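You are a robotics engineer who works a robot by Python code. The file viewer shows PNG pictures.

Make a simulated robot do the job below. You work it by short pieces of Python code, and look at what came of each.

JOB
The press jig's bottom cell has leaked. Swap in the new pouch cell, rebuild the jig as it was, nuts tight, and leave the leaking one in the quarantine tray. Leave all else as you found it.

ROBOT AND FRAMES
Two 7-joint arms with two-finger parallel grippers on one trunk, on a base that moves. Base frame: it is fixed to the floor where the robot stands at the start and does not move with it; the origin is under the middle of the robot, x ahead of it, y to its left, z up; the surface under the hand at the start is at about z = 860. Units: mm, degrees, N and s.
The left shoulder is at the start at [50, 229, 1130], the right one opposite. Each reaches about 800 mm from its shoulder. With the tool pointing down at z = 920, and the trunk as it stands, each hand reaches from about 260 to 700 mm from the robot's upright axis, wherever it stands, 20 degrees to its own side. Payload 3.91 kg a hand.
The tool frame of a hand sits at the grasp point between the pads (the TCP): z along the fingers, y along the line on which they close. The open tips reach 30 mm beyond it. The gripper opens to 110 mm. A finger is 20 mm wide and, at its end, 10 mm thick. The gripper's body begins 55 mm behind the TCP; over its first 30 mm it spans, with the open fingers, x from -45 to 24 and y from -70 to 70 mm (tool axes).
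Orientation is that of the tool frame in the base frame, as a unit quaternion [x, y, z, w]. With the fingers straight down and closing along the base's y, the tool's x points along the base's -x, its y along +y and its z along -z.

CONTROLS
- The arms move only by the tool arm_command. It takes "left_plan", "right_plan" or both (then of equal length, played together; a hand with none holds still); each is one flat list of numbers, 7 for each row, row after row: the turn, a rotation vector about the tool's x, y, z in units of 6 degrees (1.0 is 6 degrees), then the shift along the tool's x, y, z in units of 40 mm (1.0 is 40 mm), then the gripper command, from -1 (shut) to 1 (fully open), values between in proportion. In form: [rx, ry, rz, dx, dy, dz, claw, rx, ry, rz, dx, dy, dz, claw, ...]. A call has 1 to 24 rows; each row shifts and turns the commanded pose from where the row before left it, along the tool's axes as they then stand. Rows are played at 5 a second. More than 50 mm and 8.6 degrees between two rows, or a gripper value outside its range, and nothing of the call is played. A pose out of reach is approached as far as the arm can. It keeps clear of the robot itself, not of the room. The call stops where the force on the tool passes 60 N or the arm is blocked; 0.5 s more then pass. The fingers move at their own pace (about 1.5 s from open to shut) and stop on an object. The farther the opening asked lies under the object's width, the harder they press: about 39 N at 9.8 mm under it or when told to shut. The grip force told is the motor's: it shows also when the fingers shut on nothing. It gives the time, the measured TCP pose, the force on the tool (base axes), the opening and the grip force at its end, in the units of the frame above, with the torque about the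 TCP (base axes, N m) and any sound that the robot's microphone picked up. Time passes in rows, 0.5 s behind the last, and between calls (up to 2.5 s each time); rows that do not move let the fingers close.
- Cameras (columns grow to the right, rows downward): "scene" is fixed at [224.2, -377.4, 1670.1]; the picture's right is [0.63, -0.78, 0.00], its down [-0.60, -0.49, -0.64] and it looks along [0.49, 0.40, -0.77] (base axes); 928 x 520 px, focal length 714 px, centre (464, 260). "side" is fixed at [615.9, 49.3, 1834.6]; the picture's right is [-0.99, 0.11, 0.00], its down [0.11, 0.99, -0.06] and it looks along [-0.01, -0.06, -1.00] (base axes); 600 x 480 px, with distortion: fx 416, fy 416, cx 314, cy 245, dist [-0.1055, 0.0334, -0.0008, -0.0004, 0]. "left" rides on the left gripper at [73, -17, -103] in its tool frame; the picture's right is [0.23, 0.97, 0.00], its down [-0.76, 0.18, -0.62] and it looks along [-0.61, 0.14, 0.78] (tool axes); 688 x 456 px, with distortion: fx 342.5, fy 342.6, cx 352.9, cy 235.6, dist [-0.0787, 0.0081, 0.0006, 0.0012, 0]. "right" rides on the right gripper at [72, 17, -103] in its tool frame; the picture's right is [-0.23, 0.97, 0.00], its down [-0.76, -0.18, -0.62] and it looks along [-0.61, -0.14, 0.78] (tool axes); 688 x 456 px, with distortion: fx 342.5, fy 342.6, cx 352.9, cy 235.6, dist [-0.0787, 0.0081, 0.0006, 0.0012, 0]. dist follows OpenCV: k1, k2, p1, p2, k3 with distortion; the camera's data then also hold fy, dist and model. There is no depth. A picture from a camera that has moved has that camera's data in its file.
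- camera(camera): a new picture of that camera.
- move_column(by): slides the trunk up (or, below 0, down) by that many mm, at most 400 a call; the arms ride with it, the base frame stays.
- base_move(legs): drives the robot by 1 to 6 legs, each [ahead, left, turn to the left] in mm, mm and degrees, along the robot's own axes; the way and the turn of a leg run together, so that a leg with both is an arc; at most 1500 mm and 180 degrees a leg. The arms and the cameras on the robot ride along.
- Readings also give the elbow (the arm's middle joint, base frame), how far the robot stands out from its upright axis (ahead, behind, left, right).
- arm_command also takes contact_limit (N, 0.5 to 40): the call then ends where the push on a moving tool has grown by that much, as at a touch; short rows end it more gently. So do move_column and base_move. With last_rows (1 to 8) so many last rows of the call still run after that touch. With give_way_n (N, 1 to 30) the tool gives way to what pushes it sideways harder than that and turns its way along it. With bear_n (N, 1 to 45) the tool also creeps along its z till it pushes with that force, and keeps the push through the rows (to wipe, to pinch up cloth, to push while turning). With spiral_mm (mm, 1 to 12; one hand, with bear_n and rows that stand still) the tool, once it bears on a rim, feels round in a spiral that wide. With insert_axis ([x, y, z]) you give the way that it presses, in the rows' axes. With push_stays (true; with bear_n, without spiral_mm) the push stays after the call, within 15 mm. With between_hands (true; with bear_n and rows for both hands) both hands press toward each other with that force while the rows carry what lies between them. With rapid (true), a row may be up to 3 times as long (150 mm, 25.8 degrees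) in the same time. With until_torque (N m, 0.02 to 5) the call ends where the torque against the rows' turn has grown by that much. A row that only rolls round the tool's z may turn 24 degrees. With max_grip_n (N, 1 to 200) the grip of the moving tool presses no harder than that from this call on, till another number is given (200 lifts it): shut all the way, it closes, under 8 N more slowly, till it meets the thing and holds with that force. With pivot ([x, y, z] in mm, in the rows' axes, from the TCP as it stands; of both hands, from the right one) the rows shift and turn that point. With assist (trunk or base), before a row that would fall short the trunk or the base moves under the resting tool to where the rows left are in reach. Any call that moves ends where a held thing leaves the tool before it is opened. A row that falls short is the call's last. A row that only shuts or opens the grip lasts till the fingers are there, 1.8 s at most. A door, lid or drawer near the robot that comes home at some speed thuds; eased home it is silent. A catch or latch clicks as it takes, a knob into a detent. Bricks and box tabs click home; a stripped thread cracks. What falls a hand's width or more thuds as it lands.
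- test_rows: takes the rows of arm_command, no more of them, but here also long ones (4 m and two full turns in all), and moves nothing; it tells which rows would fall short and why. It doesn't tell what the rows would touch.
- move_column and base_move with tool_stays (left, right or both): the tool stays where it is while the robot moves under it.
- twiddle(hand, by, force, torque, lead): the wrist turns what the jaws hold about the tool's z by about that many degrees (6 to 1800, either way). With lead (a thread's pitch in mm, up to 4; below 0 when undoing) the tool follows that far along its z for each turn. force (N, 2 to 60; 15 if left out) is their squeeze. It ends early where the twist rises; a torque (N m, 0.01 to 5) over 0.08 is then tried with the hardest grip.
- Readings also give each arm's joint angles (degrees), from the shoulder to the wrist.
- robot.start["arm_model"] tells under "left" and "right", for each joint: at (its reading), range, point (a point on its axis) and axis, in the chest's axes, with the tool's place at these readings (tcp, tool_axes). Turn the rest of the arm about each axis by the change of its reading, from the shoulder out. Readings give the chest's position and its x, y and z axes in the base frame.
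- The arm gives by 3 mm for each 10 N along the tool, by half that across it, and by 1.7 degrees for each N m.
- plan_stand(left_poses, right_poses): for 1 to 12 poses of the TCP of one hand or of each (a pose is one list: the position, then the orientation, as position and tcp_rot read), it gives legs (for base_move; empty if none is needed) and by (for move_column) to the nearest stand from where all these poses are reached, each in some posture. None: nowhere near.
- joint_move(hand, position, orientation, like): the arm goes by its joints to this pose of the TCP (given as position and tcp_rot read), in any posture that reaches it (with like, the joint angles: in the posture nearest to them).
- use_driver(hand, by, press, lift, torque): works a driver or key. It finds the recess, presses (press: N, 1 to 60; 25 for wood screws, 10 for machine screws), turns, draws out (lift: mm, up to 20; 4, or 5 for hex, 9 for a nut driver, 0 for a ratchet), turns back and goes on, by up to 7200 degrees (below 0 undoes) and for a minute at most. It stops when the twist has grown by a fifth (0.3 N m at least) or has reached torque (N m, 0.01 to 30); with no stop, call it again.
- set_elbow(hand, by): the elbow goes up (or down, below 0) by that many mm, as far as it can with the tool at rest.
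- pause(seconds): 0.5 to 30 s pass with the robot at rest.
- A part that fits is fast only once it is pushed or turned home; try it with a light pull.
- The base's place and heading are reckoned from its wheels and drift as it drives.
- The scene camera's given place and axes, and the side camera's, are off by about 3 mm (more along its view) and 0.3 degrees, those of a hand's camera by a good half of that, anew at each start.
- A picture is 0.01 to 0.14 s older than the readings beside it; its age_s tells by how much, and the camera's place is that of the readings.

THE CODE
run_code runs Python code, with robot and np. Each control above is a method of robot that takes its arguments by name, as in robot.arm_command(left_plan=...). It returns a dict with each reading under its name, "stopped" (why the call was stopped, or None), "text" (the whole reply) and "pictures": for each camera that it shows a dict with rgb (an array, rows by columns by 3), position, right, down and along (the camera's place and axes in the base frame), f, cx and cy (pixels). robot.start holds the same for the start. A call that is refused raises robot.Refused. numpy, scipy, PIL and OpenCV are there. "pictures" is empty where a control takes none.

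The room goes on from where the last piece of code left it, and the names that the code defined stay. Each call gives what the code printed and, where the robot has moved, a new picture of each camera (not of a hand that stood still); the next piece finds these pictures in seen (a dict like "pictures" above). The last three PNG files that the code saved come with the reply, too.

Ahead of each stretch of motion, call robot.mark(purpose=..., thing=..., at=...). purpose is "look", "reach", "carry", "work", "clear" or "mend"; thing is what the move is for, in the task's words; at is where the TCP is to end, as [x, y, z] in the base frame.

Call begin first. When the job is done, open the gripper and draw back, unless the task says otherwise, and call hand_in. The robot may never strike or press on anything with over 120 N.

Request:
begin()

```text
The code runs in /workdir/runs/start0.
clock: 0.0
left_position: [511.8, 163.8, 1130.5]
left_tcp_rot: [0.0, 1.0, -0.001, 0.0]
left_force: [0.5, -0.6, 0.5]
left_ft_torque: [0.01, 0.01, -0.04]
left_gripper_width: 110.0
left_grip_force: 0.1
left_joint angles: [107.0, 29.8, -81.1, 76.4, -79.1, 110.0, -130.3]
left_elbow: [316.3, 366.0, 1214.6]
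right_position: [365.0, -199.6, 1079.8]
right_tcp_rot: [0.0, 1.0, 0.0, 0.0]
right_force: [-0.2, -0.2, -0.2]
right_ft_torque: [0.01, 0.0, -0.01]
right_gripper_width: 109.9
right_grip_force: 0.1
right_joint angles: [89.6, 48.9, -60.9, 118.4, -75.6, 115.2, -107.3]
right_elbow: [267.0, -449.6, 1139.5]
trunk travel left (down, up): [-350.0, 153.0]
robot x, y, heading: [-2.3, 1.6, 0.0]
stands out: [560.0, 295.0, 433.0, 520.0]
chest position: [-0.3, 1.1, 1129.9]
chest axes: [[1.0, 0.0, 0.0], [0.0, 1.0, 0.0], [0.0, 0.0, 1.0]]
at 0 s; pictures: scene, right, left, side
```

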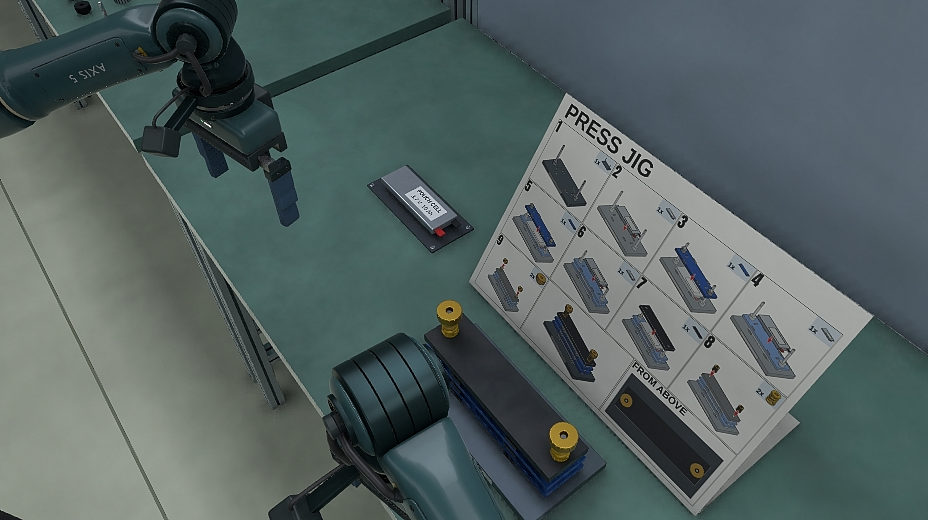

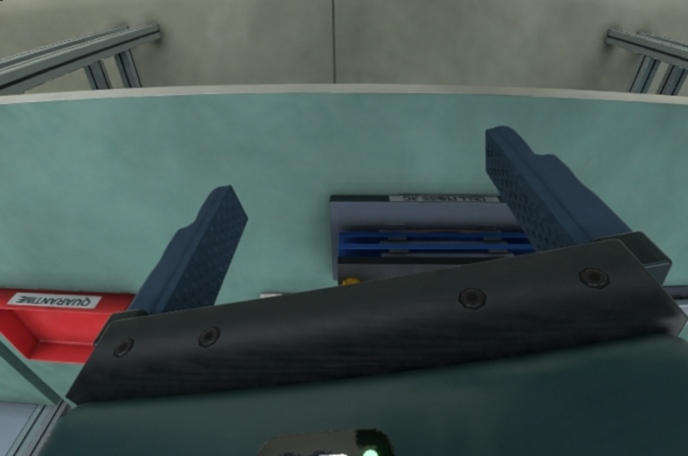

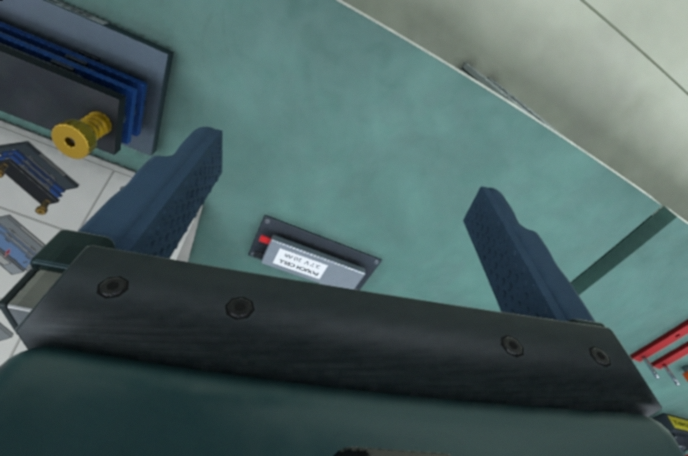

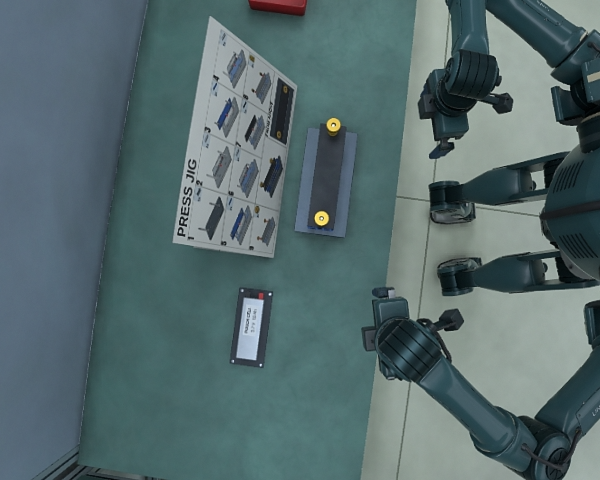

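```python
import numpy as np, cv2
from PIL import Image
S=robot.start
print(S.keys())
for k,v in S['pictures'].items():
    print(k,{a:b for a,b in v.items() if a!='rgb'})
print(S['arm_model'])
def crop(p,box,s,name):
    im=Image.fromarray(p['rgb'] if isinstance(p,dict) else p).crop(box)
    im=im.resize((int(im.width*s),int(im.height*s)),Image.LANCZOS); im.save(name)
P=S['pictures']
crop(P['scene'],(460,80,880,520),2.6,'a.png')
crop(P['scene'],(400,280,630,520),4,'b.png')
crop(P['side'],(160,0,400,380),3,'c.png')
```

```text
dict_keys(['stopped', 'text', 'clock', 'left_position', 'left_tcp_rot', 'left_force', 'left_ft_torque', 'left_gripper_width', 'left_grip_force', 'left_joint angles', 'left_elbow', 'right_position', 'right_tcp_rot', 'right_force', 'right_ft_torque', 'right_gripper_width', 'right_grip_force', 'right_joint angles', 'right_elbow', 'trunk travel left (down, up)', 'robot x, y, heading', 'stands out', 'chest position', 'chest axes', 'pictures', 'arm_model'])
scene {'position': array([ 224.2, -377.4, 1670.1]), 'right': array([ 0.63  , -0.7766,  0.    ]), 'down': array([-0.5993, -0.4861, -0.636 ]), 'along': array([ 0.4939,  0.4007, -0.7717]), 'f': 714.3, 'cx': 464.0, 'cy': 260.0, 'age_s': 0.037}
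right {'position': array([ 292.9, -183. , 1184.8]), 'right': array([ 0.2275,  0.9738, -0.0014]), 'down': array([ 0.7609, -0.1769,  0.6243]), 'along': array([ 0.6077, -0.1431, -0.7812]), 'f': 342.5, 'cx': 352.9, 'cy': 235.6, 'fy': 342.6, 'dist': array([-0.0787,  0.0081,  0.0006,  0.0012,  0.    ]), 'model': 'radial', 'age_s': 0.042}
left {'position': array([ 441.3,  149.2, 1234.7]), 'right': array([-0.2261,  0.9742, -0.0016]), 'down': array([0.7619, 0.1779, 0.6227]), 'along': array([ 0.6069,  0.1395, -0.7825]), 'f': 342.5, 'cx': 352.9, 'cy': 235.6, 'fy': 342.6, 'dist': array([-0.0787,  0.0081,  0.0006,  0.0012,  0.    ]), 'model': 'radial', 'age_s': 0.043}
side {'position': array([ 615.9,   49.3, 1834.6]), 'right': array([-0.9943,  0.1062,  0.    ]), 'down': array([ 0.106 ,  0.9928, -0.0562]), 'along': array([-0.006 , -0.0559, -0.9984]), 'f': 416.0, 'cx': 314.0, 'cy': 245.0, 'fy': 416.0, 'dist': array([-0.1055,  0.0334, -0.0008, -0.0004,  0.    ]), 'model': 'radial', 'age_s': 0.027}
{'left': {'at': [106.95, 29.76, -81.13, 76.36, -79.11, 109.99, -130.27], 'range': [[-66.0, 170.0], [-23.0, 147.0], [-147.0, 147.0], [2.0, 144.0], [-164.0, 164.0], [-115.0, 115.0], [-172.0, 172.0]], 'point': [[50.0, 164.6, 0.0], [50.0, 229.0, 0.0], [127.2, 275.2, 23.5], [315.9, 365.7, 84.3], [388.4, 310.6, 120.7], [512.4, 164.5, 190.4], [512.4, 164.4, 135.4]], 'axis': [[0.0, -1.0, 0.0], [-0.2916, 0.0, 0.9565], [-0.8304, -0.4964, -0.2531], [0.3613, -0.1339, -0.9228], [-0.608, 0.7165, -0.342], [0.7625, 0.647, -0.0001], [0.0, 0.0002, 1.0]], 'slides': [False, False, False, False, False, False, False], 'tcp': [512.4, 164.4, 0.4], 'tool_axes': [[-1.0, -0.0008, 0.0], [-0.0008, 1.0, -0.0002], [0.0, -0.0002, -1.0]]}, 'right': {'at': [89.61, 48.89, -60.95, 118.45, -75.58, 115.16, -107.26], 'range': [[-66.0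, 170.0], [-23.0, 147.0], [-147.0, 147.0], [2.0, 144.0], [-164.0, 164.0], [-115.0, 115.0], [-172.0, 172.0]], 'point': [[50.0, -164.6, 0.0], [50.0, -229.0, 0.0], [111.1, -299.1, -0.4], [267.1, -451.1, 8.2], [310.7, -375.9, 53.6], [365.6, -199.6, 140.3], [365.6, -199.6, 85.3]], 'axis': [[0.0, -1.0, 0.0], [-0.0067, 0.0, -1.0], [0.6575, -0.7534, -0.0044], [-0.36, -0.3193, 0.8766], [0.2688, 0.8643, 0.4252], [-0.9549, 0.2969, 0.0], [0.0, 0.0, -1.0]], 'slides': [False, False, False, False, False, False, False], 'tcp': [365.6, -199.6, -49.7], 'tool_axes': [[-1.0, 0.0002, 0.0], [0.0002, 1.0, 0.0], [0.0, 0.0, -1.0]]}}
at 0 s; pictures: a.png, b.png, c.png
```

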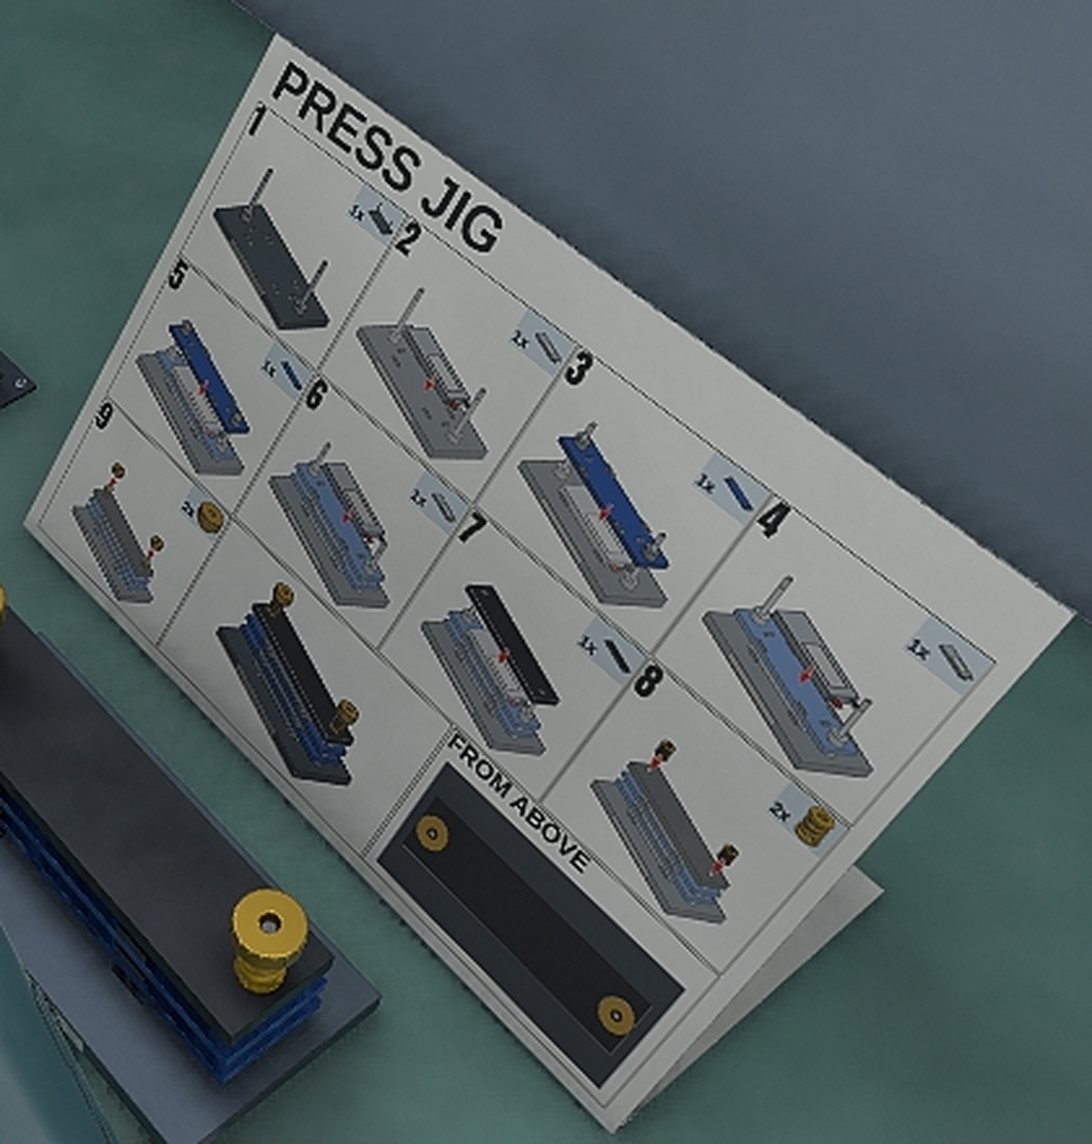

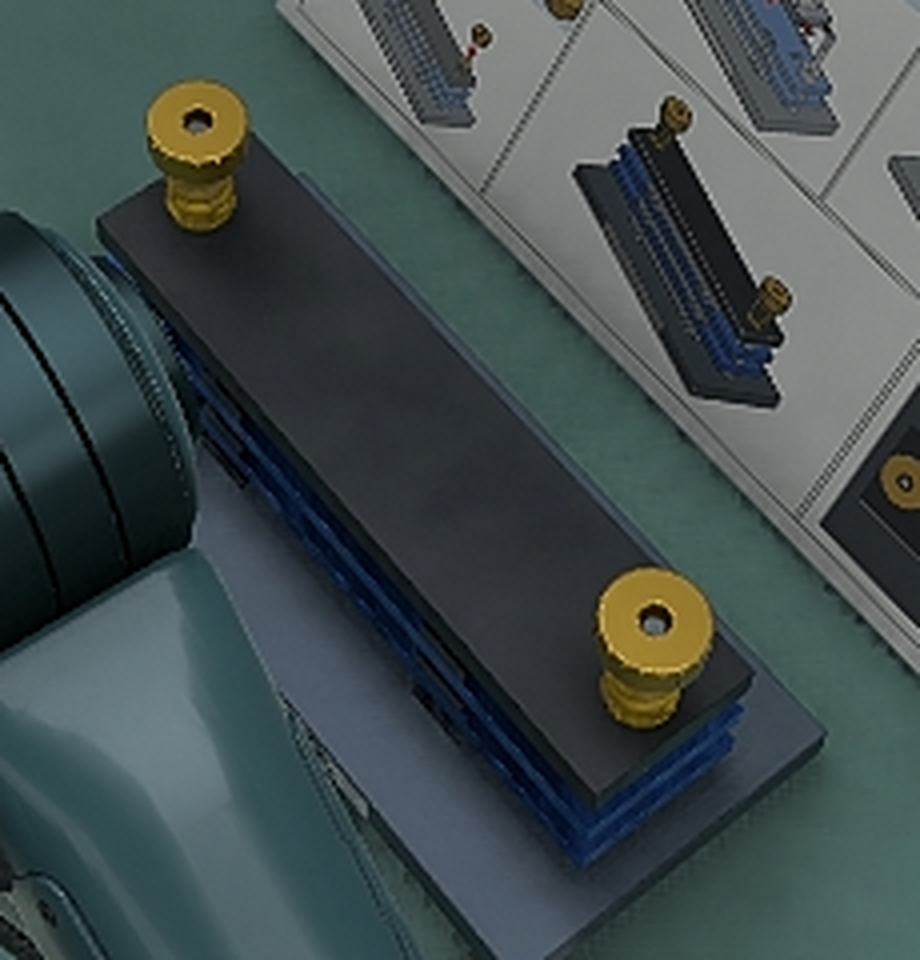

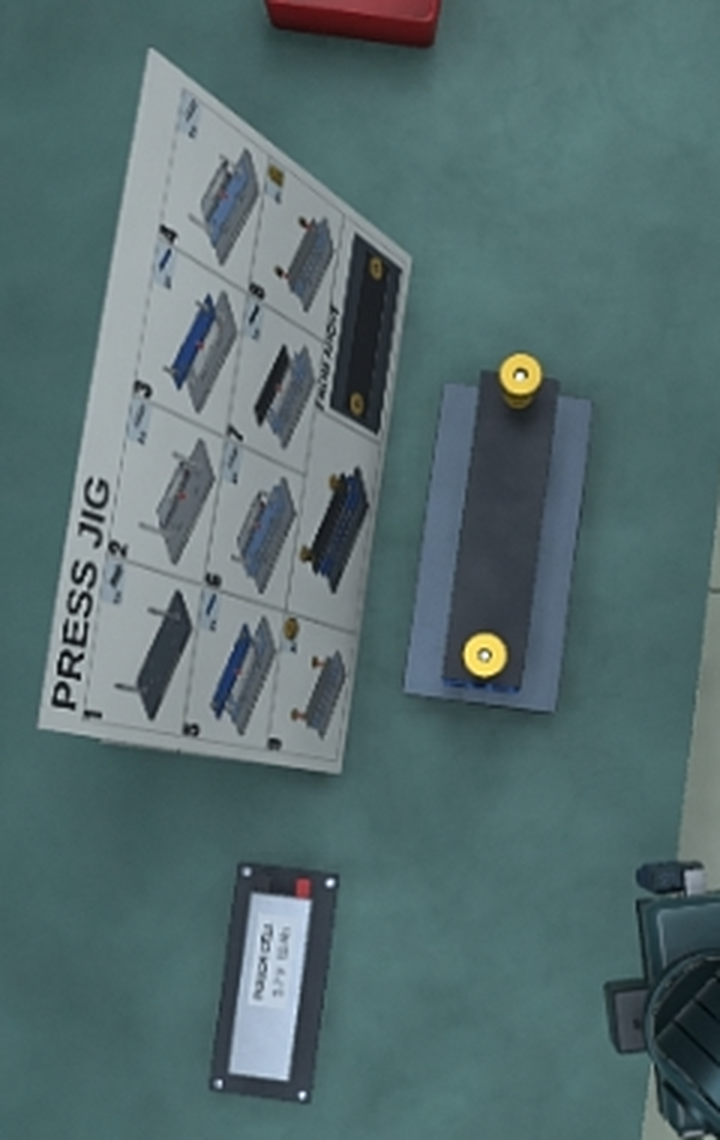

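```python
from scipy.spatial.transform import Rotation as Rot
def K_(c):
    return np.array([[c['f'],0,c['cx']],[0,c.get('fy',c['f']),c['cy']],[0,0,1.]]), np.array(c.get('dist',np.zeros(5)),float)
def Rm(c):
    M=np.array([c['right'],c['down'],c['along']]); u,s,vt=np.linalg.svd(M); return u@vt
def ray(c,u,v):
    K,d=K_(c)
    p=cv2.undistortPointsIter(np.array([[[u,v]]],float),K,d,None,None,(3,100,1e-10))[0,0]
    r=Rm(c).T@np.array([p[0],p[1],1]); return r/np.linalg.norm(r)
def onz(c,u,v,z):
    r=ray(c,u,v); return c['position']+r*(z-c['position'][2])/r[2]
def proj(c,X):
    X=np.atleast_2d(np.array(X,float)); K,d=K_(c)
    Y=(X-c['position'])@Rm(c).T
    return cv2.projectPoints(Y,np.zeros(3),np.zeros(3),K,d)[0][:,0]
def tri(*obs):
    A=np.zeros((3,3));b=np.zeros(3)
    for c,u,v in obs:
        r=ray(c,u,v);M=np.eye(3)-np.outer(r,r);A+=M;b+=M@c['position']
    X=np.linalg.solve(A,b)
    return X,[round(float(np.linalg.norm(np.cross(X-c['position'],ray(c,u,v)))),1) for c,u,v in obs]
np.set_printoptions(precision=1,suppress=True)
P0=P
src=np.float32([[566,93],[874,316],[696,515],[469,281]])
dst=np.float32([[0,0],[1600,0],[1600,1130],[0,1130]])
H=cv2.getPerspectiveTransform(src,dst)
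Image.fromarray(cv2.warpPerspective(P['scene']['rgb'],H,(1600,1130),flags=cv2.INTER_CUBIC)).save('a.png')
crop(P['left'],(0,0,400,300),3,'b.png')
crop(P['right'],(240,160,560,320),4,'c.png')
sc,sd=P['scene'],P['side']
print('nutL',tri((sc,449.5,310.3),(sd,321.6,218.3),(P['left'],70,142)))
print('nutR',tri((sc,563.6,435.2),(sd,333.6,125)))
print('base corner far right',tri((sc,606,464),(sd,307.7,127.7)))
print('cellholder', tri((sc,432.5,248),(sd,270.7,294)), tri((sc,468.5,229),(sd,242.3,290.7)),tri((sc,372,185.5),(sd,261.3,365)))
```

```text
nutL (array([592.3, -53.3, 982.9]), [2.8, 3.4, 1.5])
nutR (array([ 544.6, -247.3,  982.4]), [2.5, 2.5])
base corner far right (array([ 597.1, -285.6,  872. ]), [2.7, 2.7])
cellholder (array([725.5,  94.9, 863.8]), [4.3, 4.3]) (array([792. ,  80.3, 858.5]), [4.6, 4.6]) (array([765. , 256.9, 862.8]), [4.5, 4.5])
at 0 s; pictures: a.png, b.png, c.png
```

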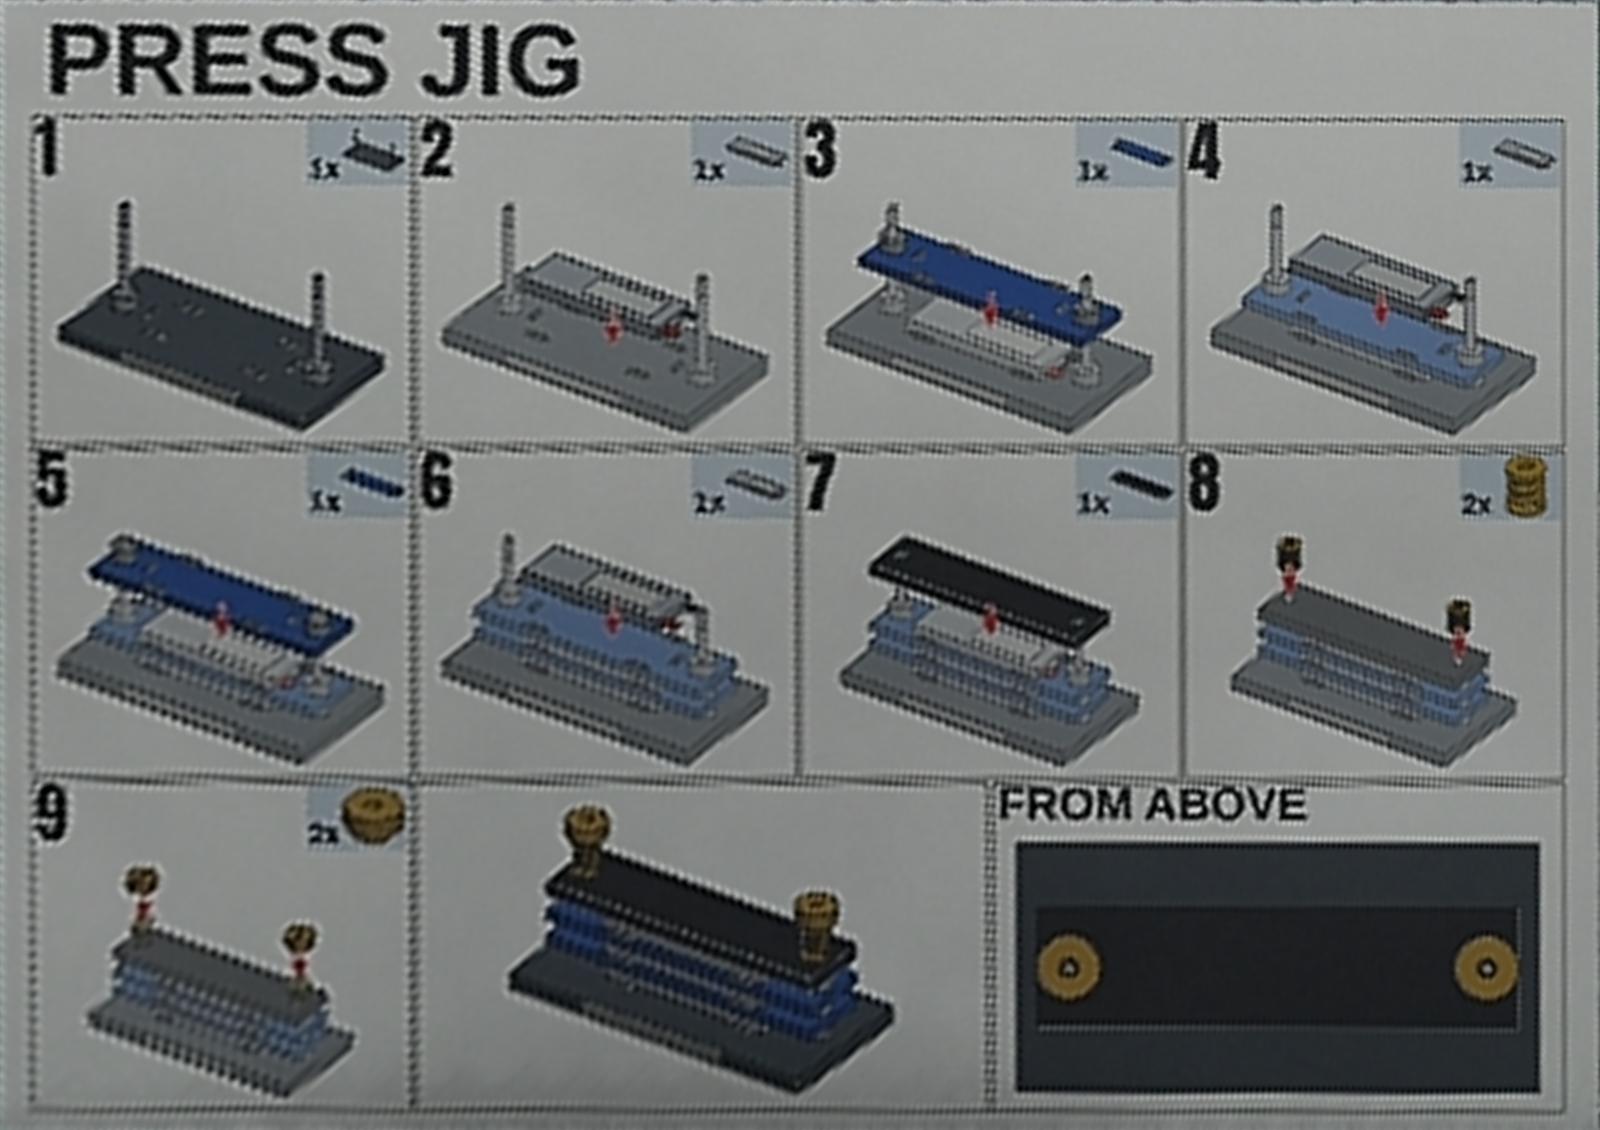

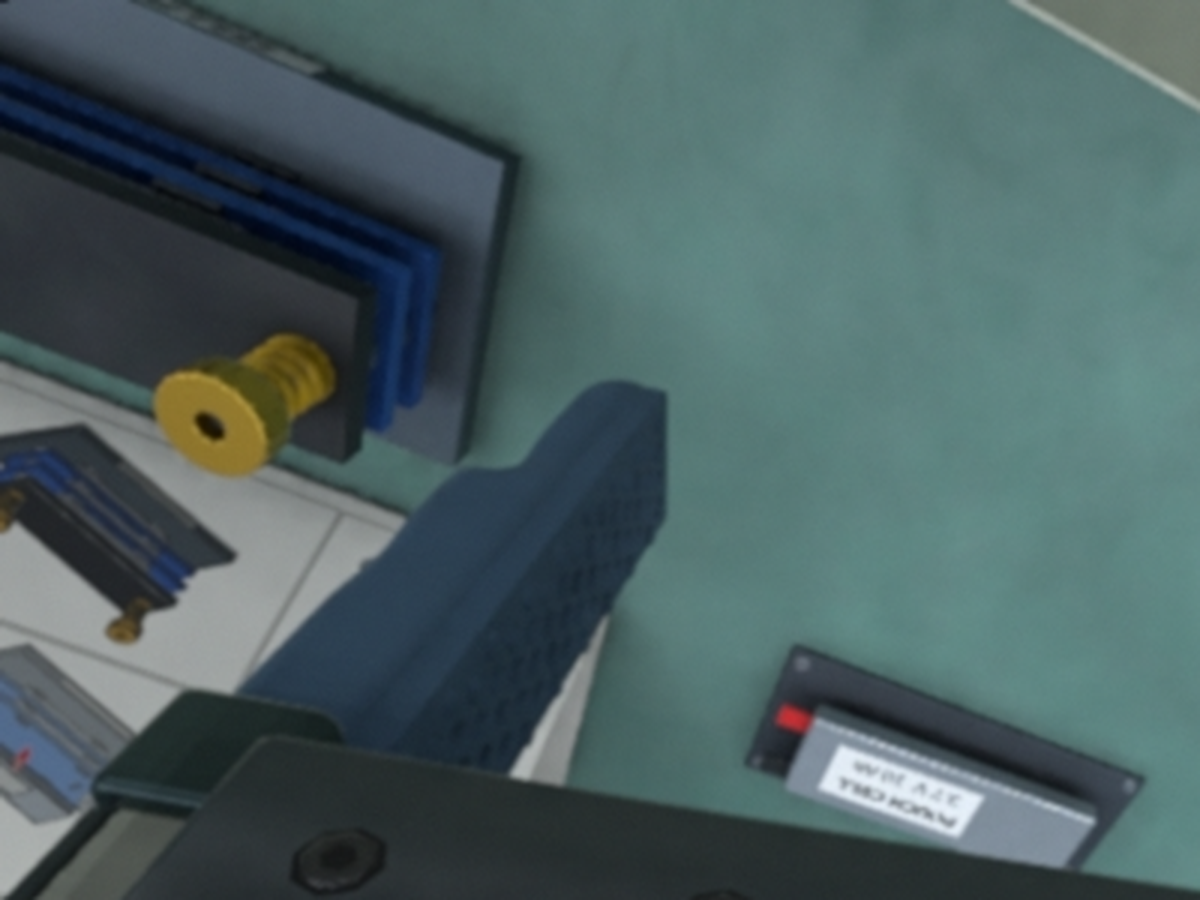

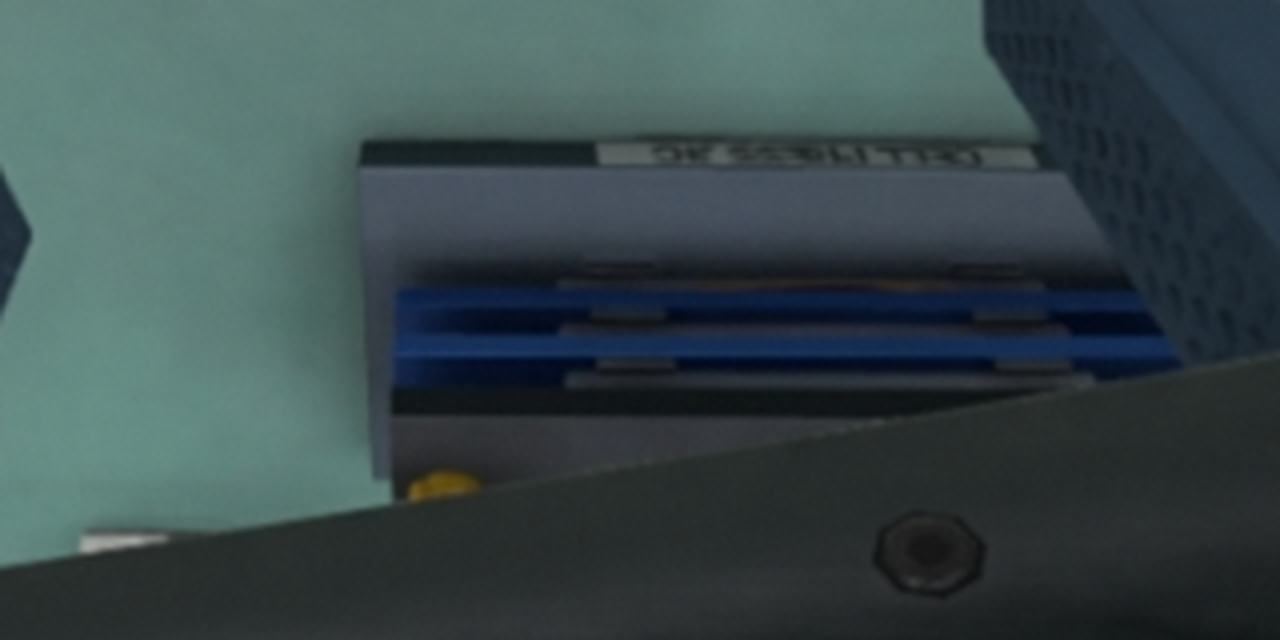

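```python
from PIL import ImageDraw
def ortho(c,z,x0,x1,y0,y1,s,name=None,grid=100,C=None,U=None,V=None):
    # picture up = +x (or V), left = +y (or U)
    W=int((y1-y0)*s);Hh=int((x1-x0)*s)
    yy,xx=np.meshgrid(y1-(np.arange(W)+.5)/s,x1-(np.arange(Hh)+.5)/s)
    if C is None: X=np.stack([xx,yy,np.full_like(xx,z)],-1).reshape(-1,3)
    else: X=np.stack([C[0]+xx*V[0]+yy*U[0],C[1]+xx*V[1]+yy*U[1],np.full_like(xx,z)],-1).reshape(-1,3)
    K,d=K_(c);Y=(X-c['position'])@Rm(c).T
    a=Y[:,0]/Y[:,2];b=Y[:,1]/Y[:,2];r2=a*a+b*b
    k=1+d[0]*r2+d[1]*r2*r2
    u=K[0,0]*(a*k+2*d[2]*a*b+d[3]*(r2+2*a*a))+K[0,2];v=K[1,1]*(b*k+d[2]*(r2+2*b*b)+2*d[3]*a*b)+K[1,2]
    bad=(Y[:,2]<1)|(r2>3);u[bad]=-9;v[bad]=-9
    im=cv2.remap(c['rgb'],u.reshape(Hh,W).astype('f'),v.reshape(Hh,W).astype('f'),cv2.INTER_CUBIC)
    im=Image.fromarray(im);D=ImageDraw.Draw(im,'RGBA')
    if grid:
        for x in np.arange(np.ceil(x0/grid)*grid,x1,grid):
            D.line([(0,(x1-x)*s),(W,(x1-x)*s)],fill=(255,255,0,70));D.text((2,(x1-x)*s),'%g'%x,fill=(255,255,0))
        for y in np.arange(np.ceil(y0/grid)*grid,y1,grid):
            D.line([((y1-y)*s,0),((y1-y)*s,Hh)],fill=(255,255,0,70));D.text(((y1-y)*s+2,2),'%g'%y,fill=(255,255,0))
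    if name: im.save(name)
    return im
ortho(sd,860,200,1100,-800,600,1,'a.png')
ortho(P['right'],860,200,1000,-1000,100,1.2,'b.png')
ortho(P['left'],860,300,1000,-300,700,1.3,'c.png')
```

```text
at 0 s; pictures: a.png, b.png, c.png
```

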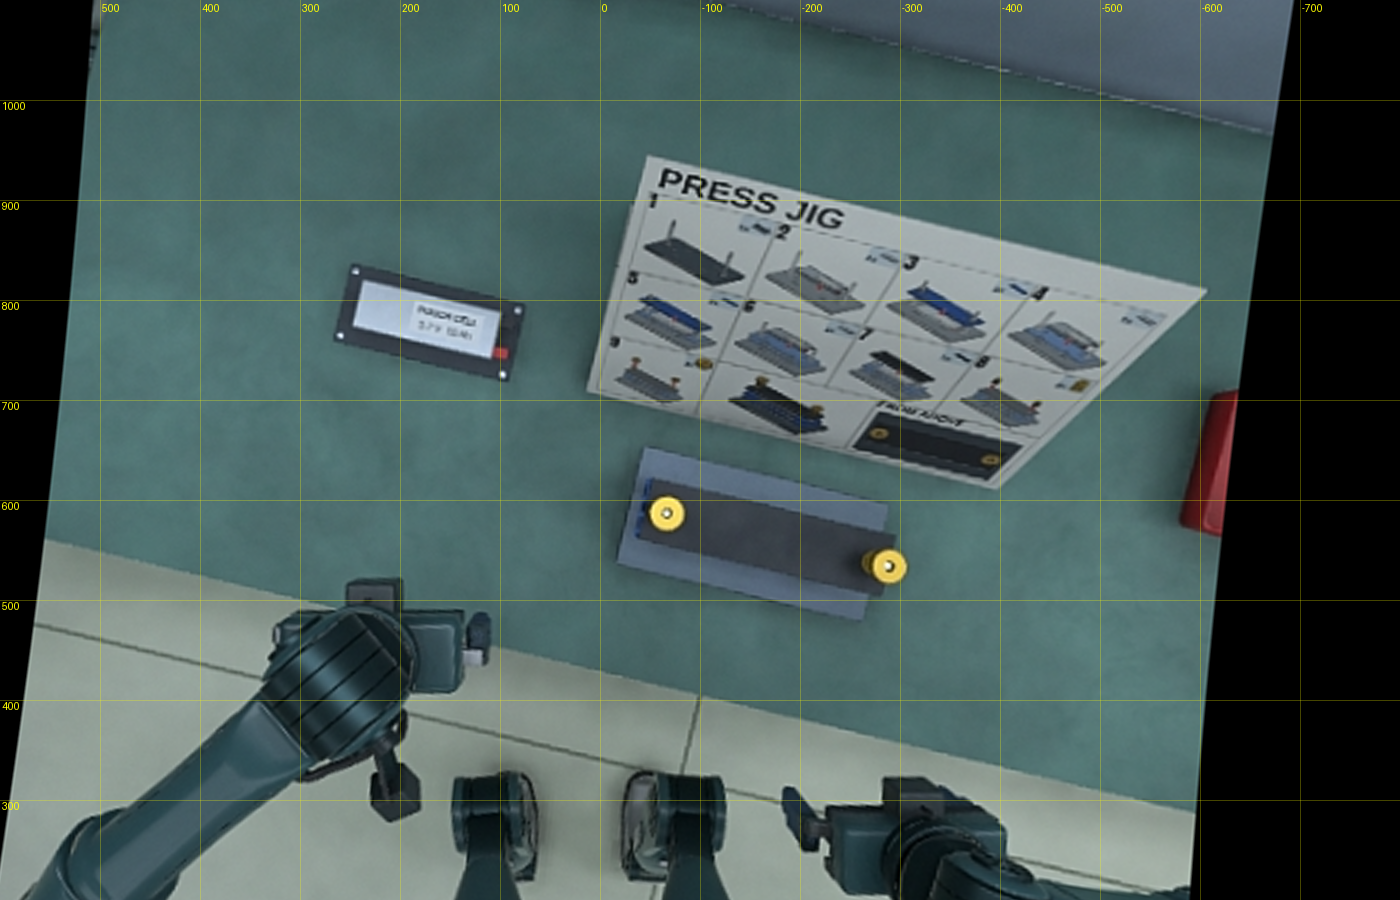

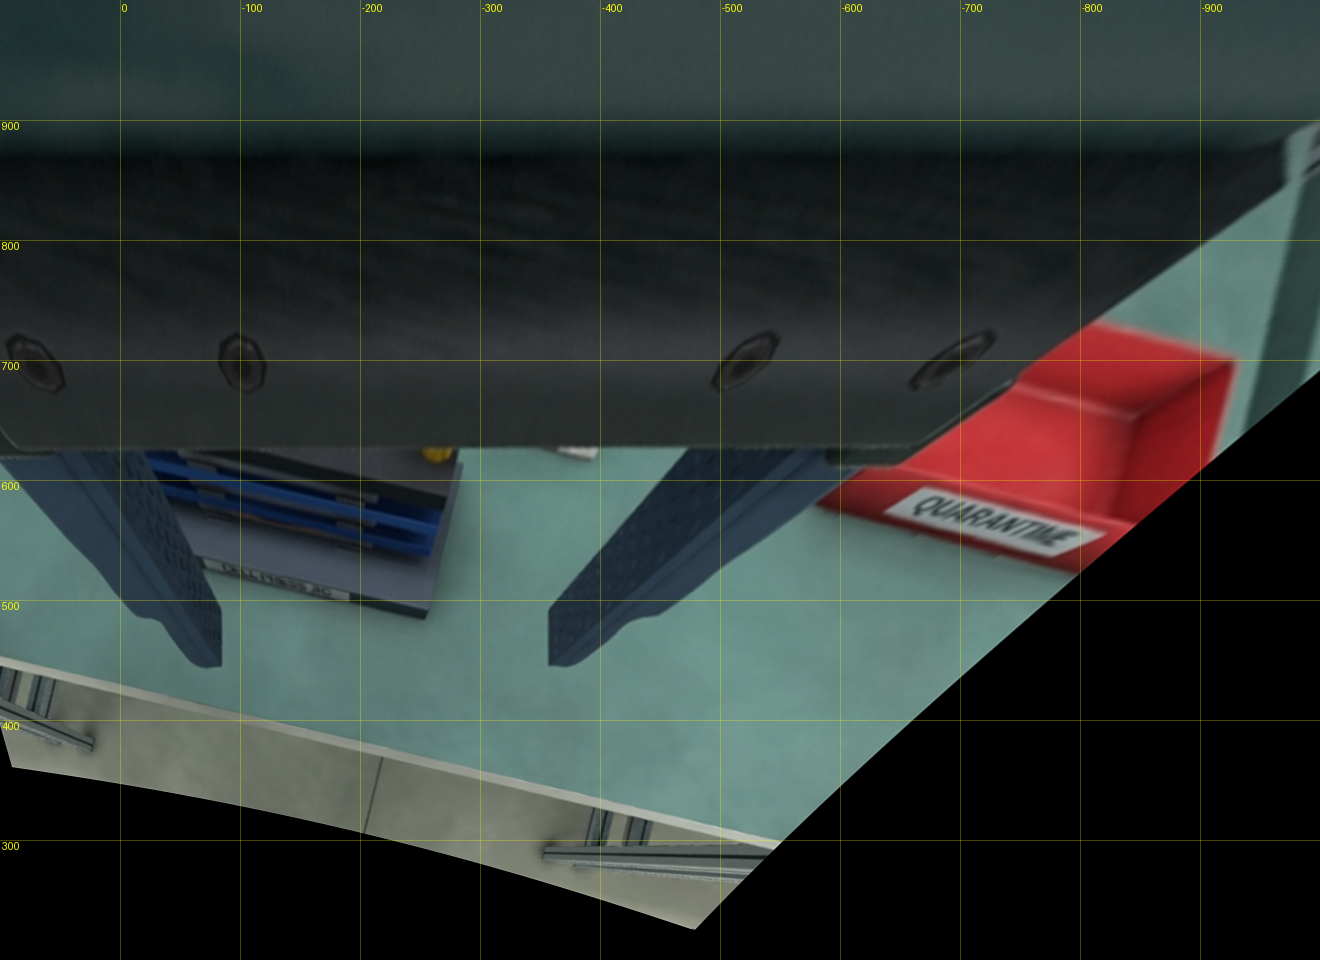

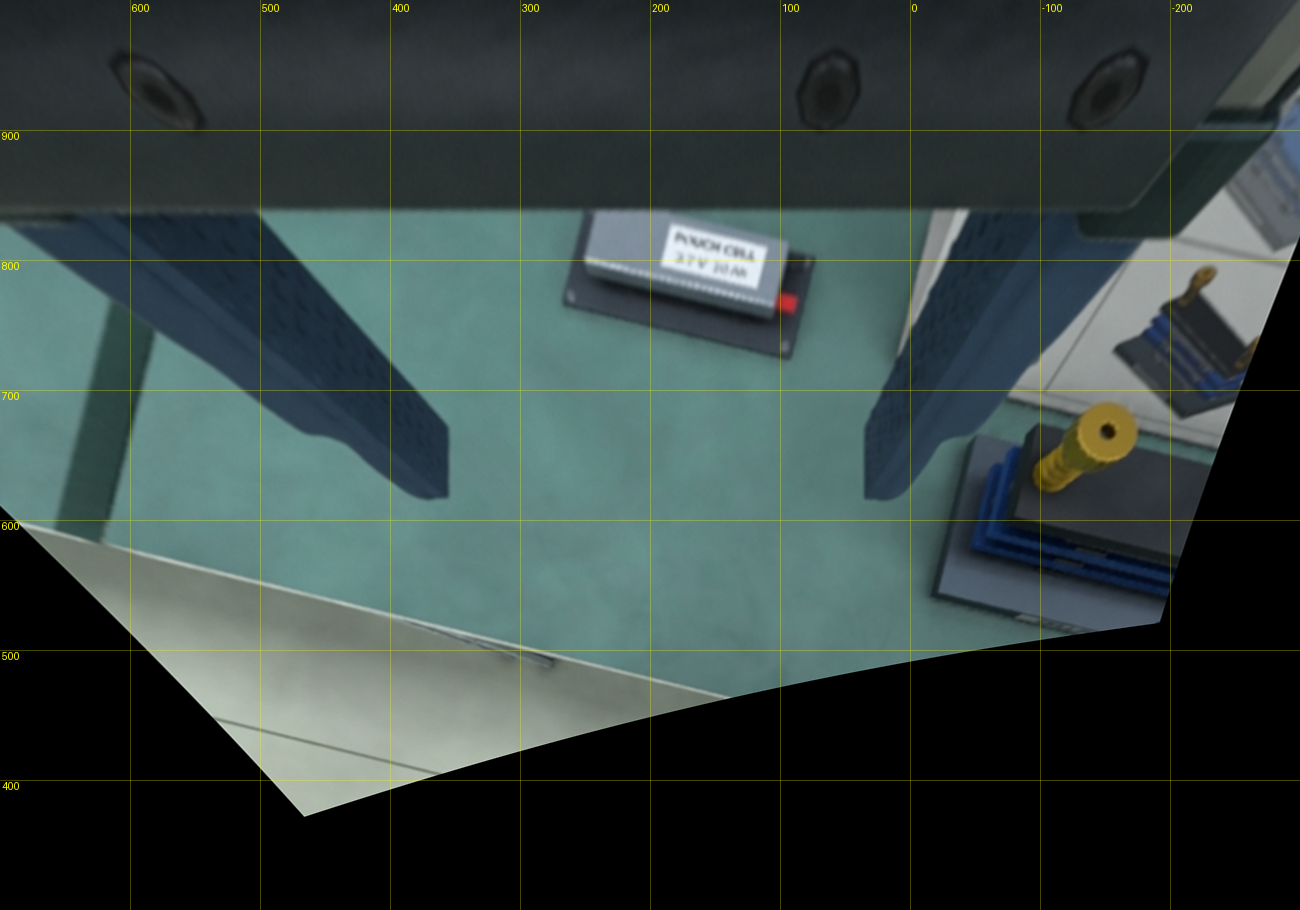

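```python
R0=np.diag([-1.,1,-1])
def Ry(psi): return Rot.from_euler('z',psi,degrees=True).as_matrix()@R0
def quat(psi): return list(Rot.from_matrix(Ry(psi)).as_quat())
ang=-13.5
C=np.array([568.,-150]);Vv=np.array([np.cos(np.radians(ang)),np.sin(np.radians(ang))]);Uv=np.array([-Vv[1],Vv[0]])
def W(u,v,z): return np.array([*(C+u*Uv+v*Vv),z])
def UV(p): d=np.array(p)[:2]-C; return np.array([d@Uv,d@Vv,p[2]])
print('sheet top',[UV(tri(*o)[0]) for o in [((sc,566,93),(sd,173,242.5)),((sc,874,316),(sd,210,16))]], 'bottom',UV(tri((sc,469,281),(sd,273.5,257.5))[0]))
print('cell corners',[ (UV(tri(*o)[0]),tri(*o)[1]) for o in [((sc,382,177.5),(sd,256.3,360),(P['left'],365.5,273.5)),((sc,434.5,230),(sd,263.5,299.5),(P['left'],272,238))]])
print('tray',UV(onz(P['right'],33,357,862)),UV(onz(sd,304,15,860)))
Lp=[[*W(361,127,910),*quat(76.5)],[*W(361,127,980),*quat(76.5)],[*W(0,0,905),*quat(76.5)],[*W(0,0,1040),*quat(76.5)],[*W(100,0,1000),*quat(-13.5)],[*W(330,-30,892),*quat(76.5)]]
Rp=[[*W(-525,170,895),*quat(-103.5)],[*W(-525,170,990),*quat(-103.5)],[*W(0,0,903),*quat(-103.5)],[*W(0,0,1040),*quat(-103.5)],[*W(-100,0,1000),*quat(-13.5)]]
print(robot.plan_stand(left_poses=[[float(x) for x in p] for p in Lp],right_poses=[[float(x) for x in p] for p in Rp]))
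AM=S['arm_model']
def fk(h,q):
    m=AM[h];T=np.eye(4);pts=[]
    for a,p,q0,qq in zip(m['axis'],m['point'],m['at'],q):
        pts.append((T@np.r_[p,1])[:3])
        R=Rot.from_rotvec(np.array(a)/np.linalg.norm(a)*np.radians(qq-q0)).as_matrix();A=np.eye(4);A[:3,:3]=R;A[:3,3]=p-R@np.array(p);T=T@A
    return (T@np.r_[m['tcp'],1])[:3],T[:3,:3]@np.array(m['tool_axes']).T,pts
from scipy.optimize import least_squares
def ik(h,p,R,q0=None):
    m=AM[h];rg=np.array(m['range']);q0=np.clip(np.array(m['at'] if q0 is None else q0),rg[:,0]+1,rg[:,1]-1)
    def f(q):
        a,b,_=fk(h,q);return np.r_[a-p,Rot.from_matrix(b@R.T).as_rotvec()*300,(q-q0)*0.01]
    r=least_squares(f,q0,bounds=(rg[:,0],rg[:,1]));return r.x,np.linalg.norm(r.fun[:6])
for u0,v0 in [(-110,-425)]:
  for h,PP in (('left',Lp),('right',Rp)):
    for p in PP:
        w=UV(p[:3]);pc=np.array([w[1]-v0,w[0]-u0,w[2]-1130]);R=Rot.from_euler('z',-ang,degrees=True).as_matrix()@Rot.from_quat(p[3:]).as_matrix()
        print(h,w,*ik(h,pc,R))
print(W(-110,-425,0))
```

```text
sheet top [array([ 191.1,  250.1, 1124.4]), array([-228.5,  250.1, 1124.9])] bottom [190.2  99.8 867.8]
cell corners [(array([427.9, 107.6, 886.4]), [5.9, 4.5, 3.5]), (array([289.7, 110. , 881.5]), [5.2, 4.7, 2.2])]
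tray [-705.6  298.9  862. ] [-416.8  105.9  860. ]
{'stopped': None, 'text': 'legs: [[225.0, -225.0, 0.0], [0.0, 0.0, -15.0]]\nby: 0.0', 'legs': [[225.0, -225.0, 0.0], [0.0, 0.0, -15.0]], 'by': 0.0, 'pictures': {}}
left [361. 127. 910.] [ 86.8  53.1 -90.4  55.7 -89.9  86.5 -87.4] 0.001472045940291467
left [361. 127. 980.] [ 94.2  52.9 -89.2  55.4 -90.3  94.8 -87.5] 0.0012435517827890884
left [  0.   0. 905.] [ 82.4  34.8 -87.3 107.  -96.4  90.2 -17.9] 0.004098790029215245
left [   0.    0. 1040.] [104.9  34.  -90.  104.3 -75.9  95.  -19.1] 0.0037174346502092596
left [ 100.    0. 1000.] [  95.2   51.1  -85.2  110.6  -83.8   97.1 -120. ] 0.0015985066739043177
left [330. -30. 892.] [ 87.9  82.  -96.4 104.  -92.4  81.8 -67.9] 0.003310589426601802
right [-525.  170.  895.] [  79.5   40.7  -75.5   45.8 -101.    89.8  -85.9] 0.004376552909876126
right [-525.  170.  990.] [  89.3   40.5  -75.    45.5 -100.7   99.9  -86. ] 0.004689317572836254
right [  0.   0. 903.] [  75.3   -5.8  -78.9   75.5 -107.4   98.2  -11.4] 0.002954053711105387
right [   0.    0. 1040.] [ 94.   -6.8 -75.8  72.6 -90.3 104.3 -10.1] 0.0028273876511295385
right [-100.   -0. 1000.] [ 86.9  11.9 -75.5  93.1 -92.3 104.  -99.5] 0.0014492501058453575
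[ 129.1 -157.7    0. ]
at 0 s; pictures: scene, side
```

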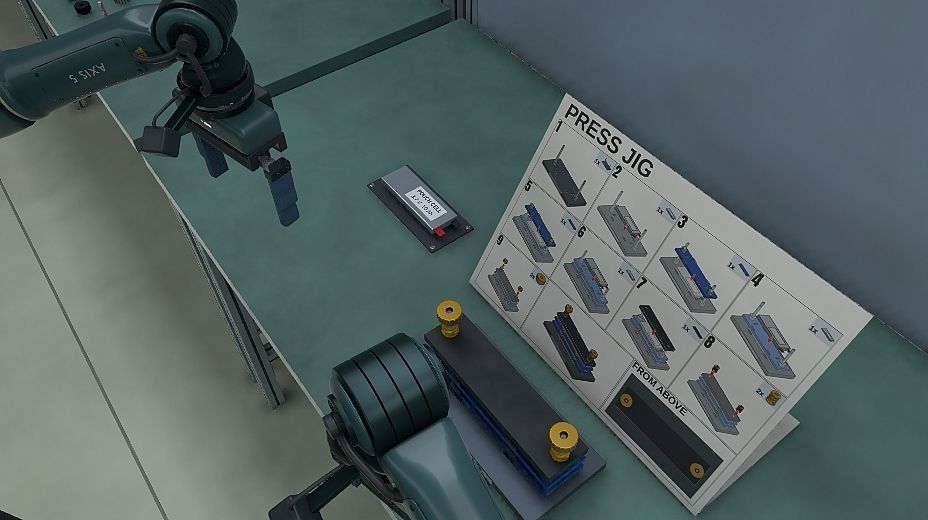

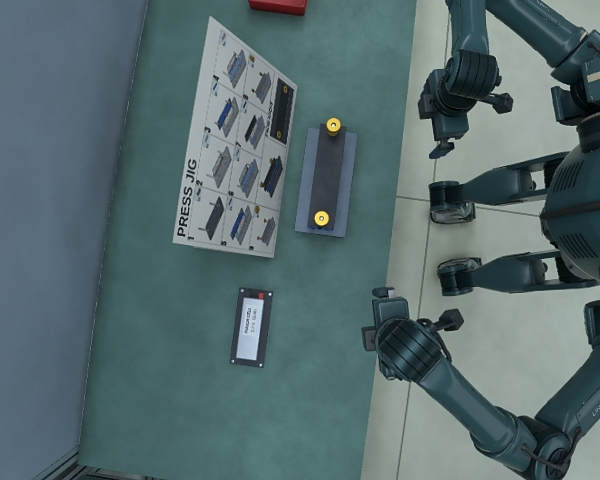

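```python
robot.mark(purpose="reach",thing="press jig",at=[float(x) for x in W(44,102,1130)])
r=robot.base_move(legs=[[163,-154,-13.5]])
print(r['text'])
last=r
```

```text
clock: 2.2
left_position: [680.6, -130.5, 1131.0]
left_tcp_rot: [0.117, 0.993, 0.0, 0.0]
left_force: [-0.4, -0.5, 0.2]
left_ft_torque: [0.0, 0.01, 0.01]
left_gripper_width: 110.0
left_grip_force: 0.0
left_joint angles: [107.0, 29.8, -81.1, 76.4, -79.1, 110.0, -130.3]
left_elbow: [538.3, 110.8, 1215.7]
right_position: [452.8, -451.2, 1080.0]
right_tcp_rot: [0.117, 0.993, 0.0, 0.0]
right_force: [0.6, -0.1, -0.5]
right_ft_torque: [-0.01, 0.0, -0.01]
right_gripper_width: 109.9
right_grip_force: 0.0
right_joint angles: [89.6, 48.9, -60.9, 118.4, -75.6, 115.2, -107.3]
right_elbow: [300.7, -669.2, 1139.9]
trunk travel left (down, up): [-350.0, 153.0]
robot x, y, heading: [142.9, -169.4, -13.4]
stands out: [561.0, 295.0, 433.0, 520.0]
chest position: [144.9, -171.8, 1130.4]
chest axes: [[0.9725, -0.233, -0.0002], [0.233, 0.9725, 0.0002], [0.0001, -0.0003, 1.0]]
at 2 s; pictures: scene, right, left, side
```

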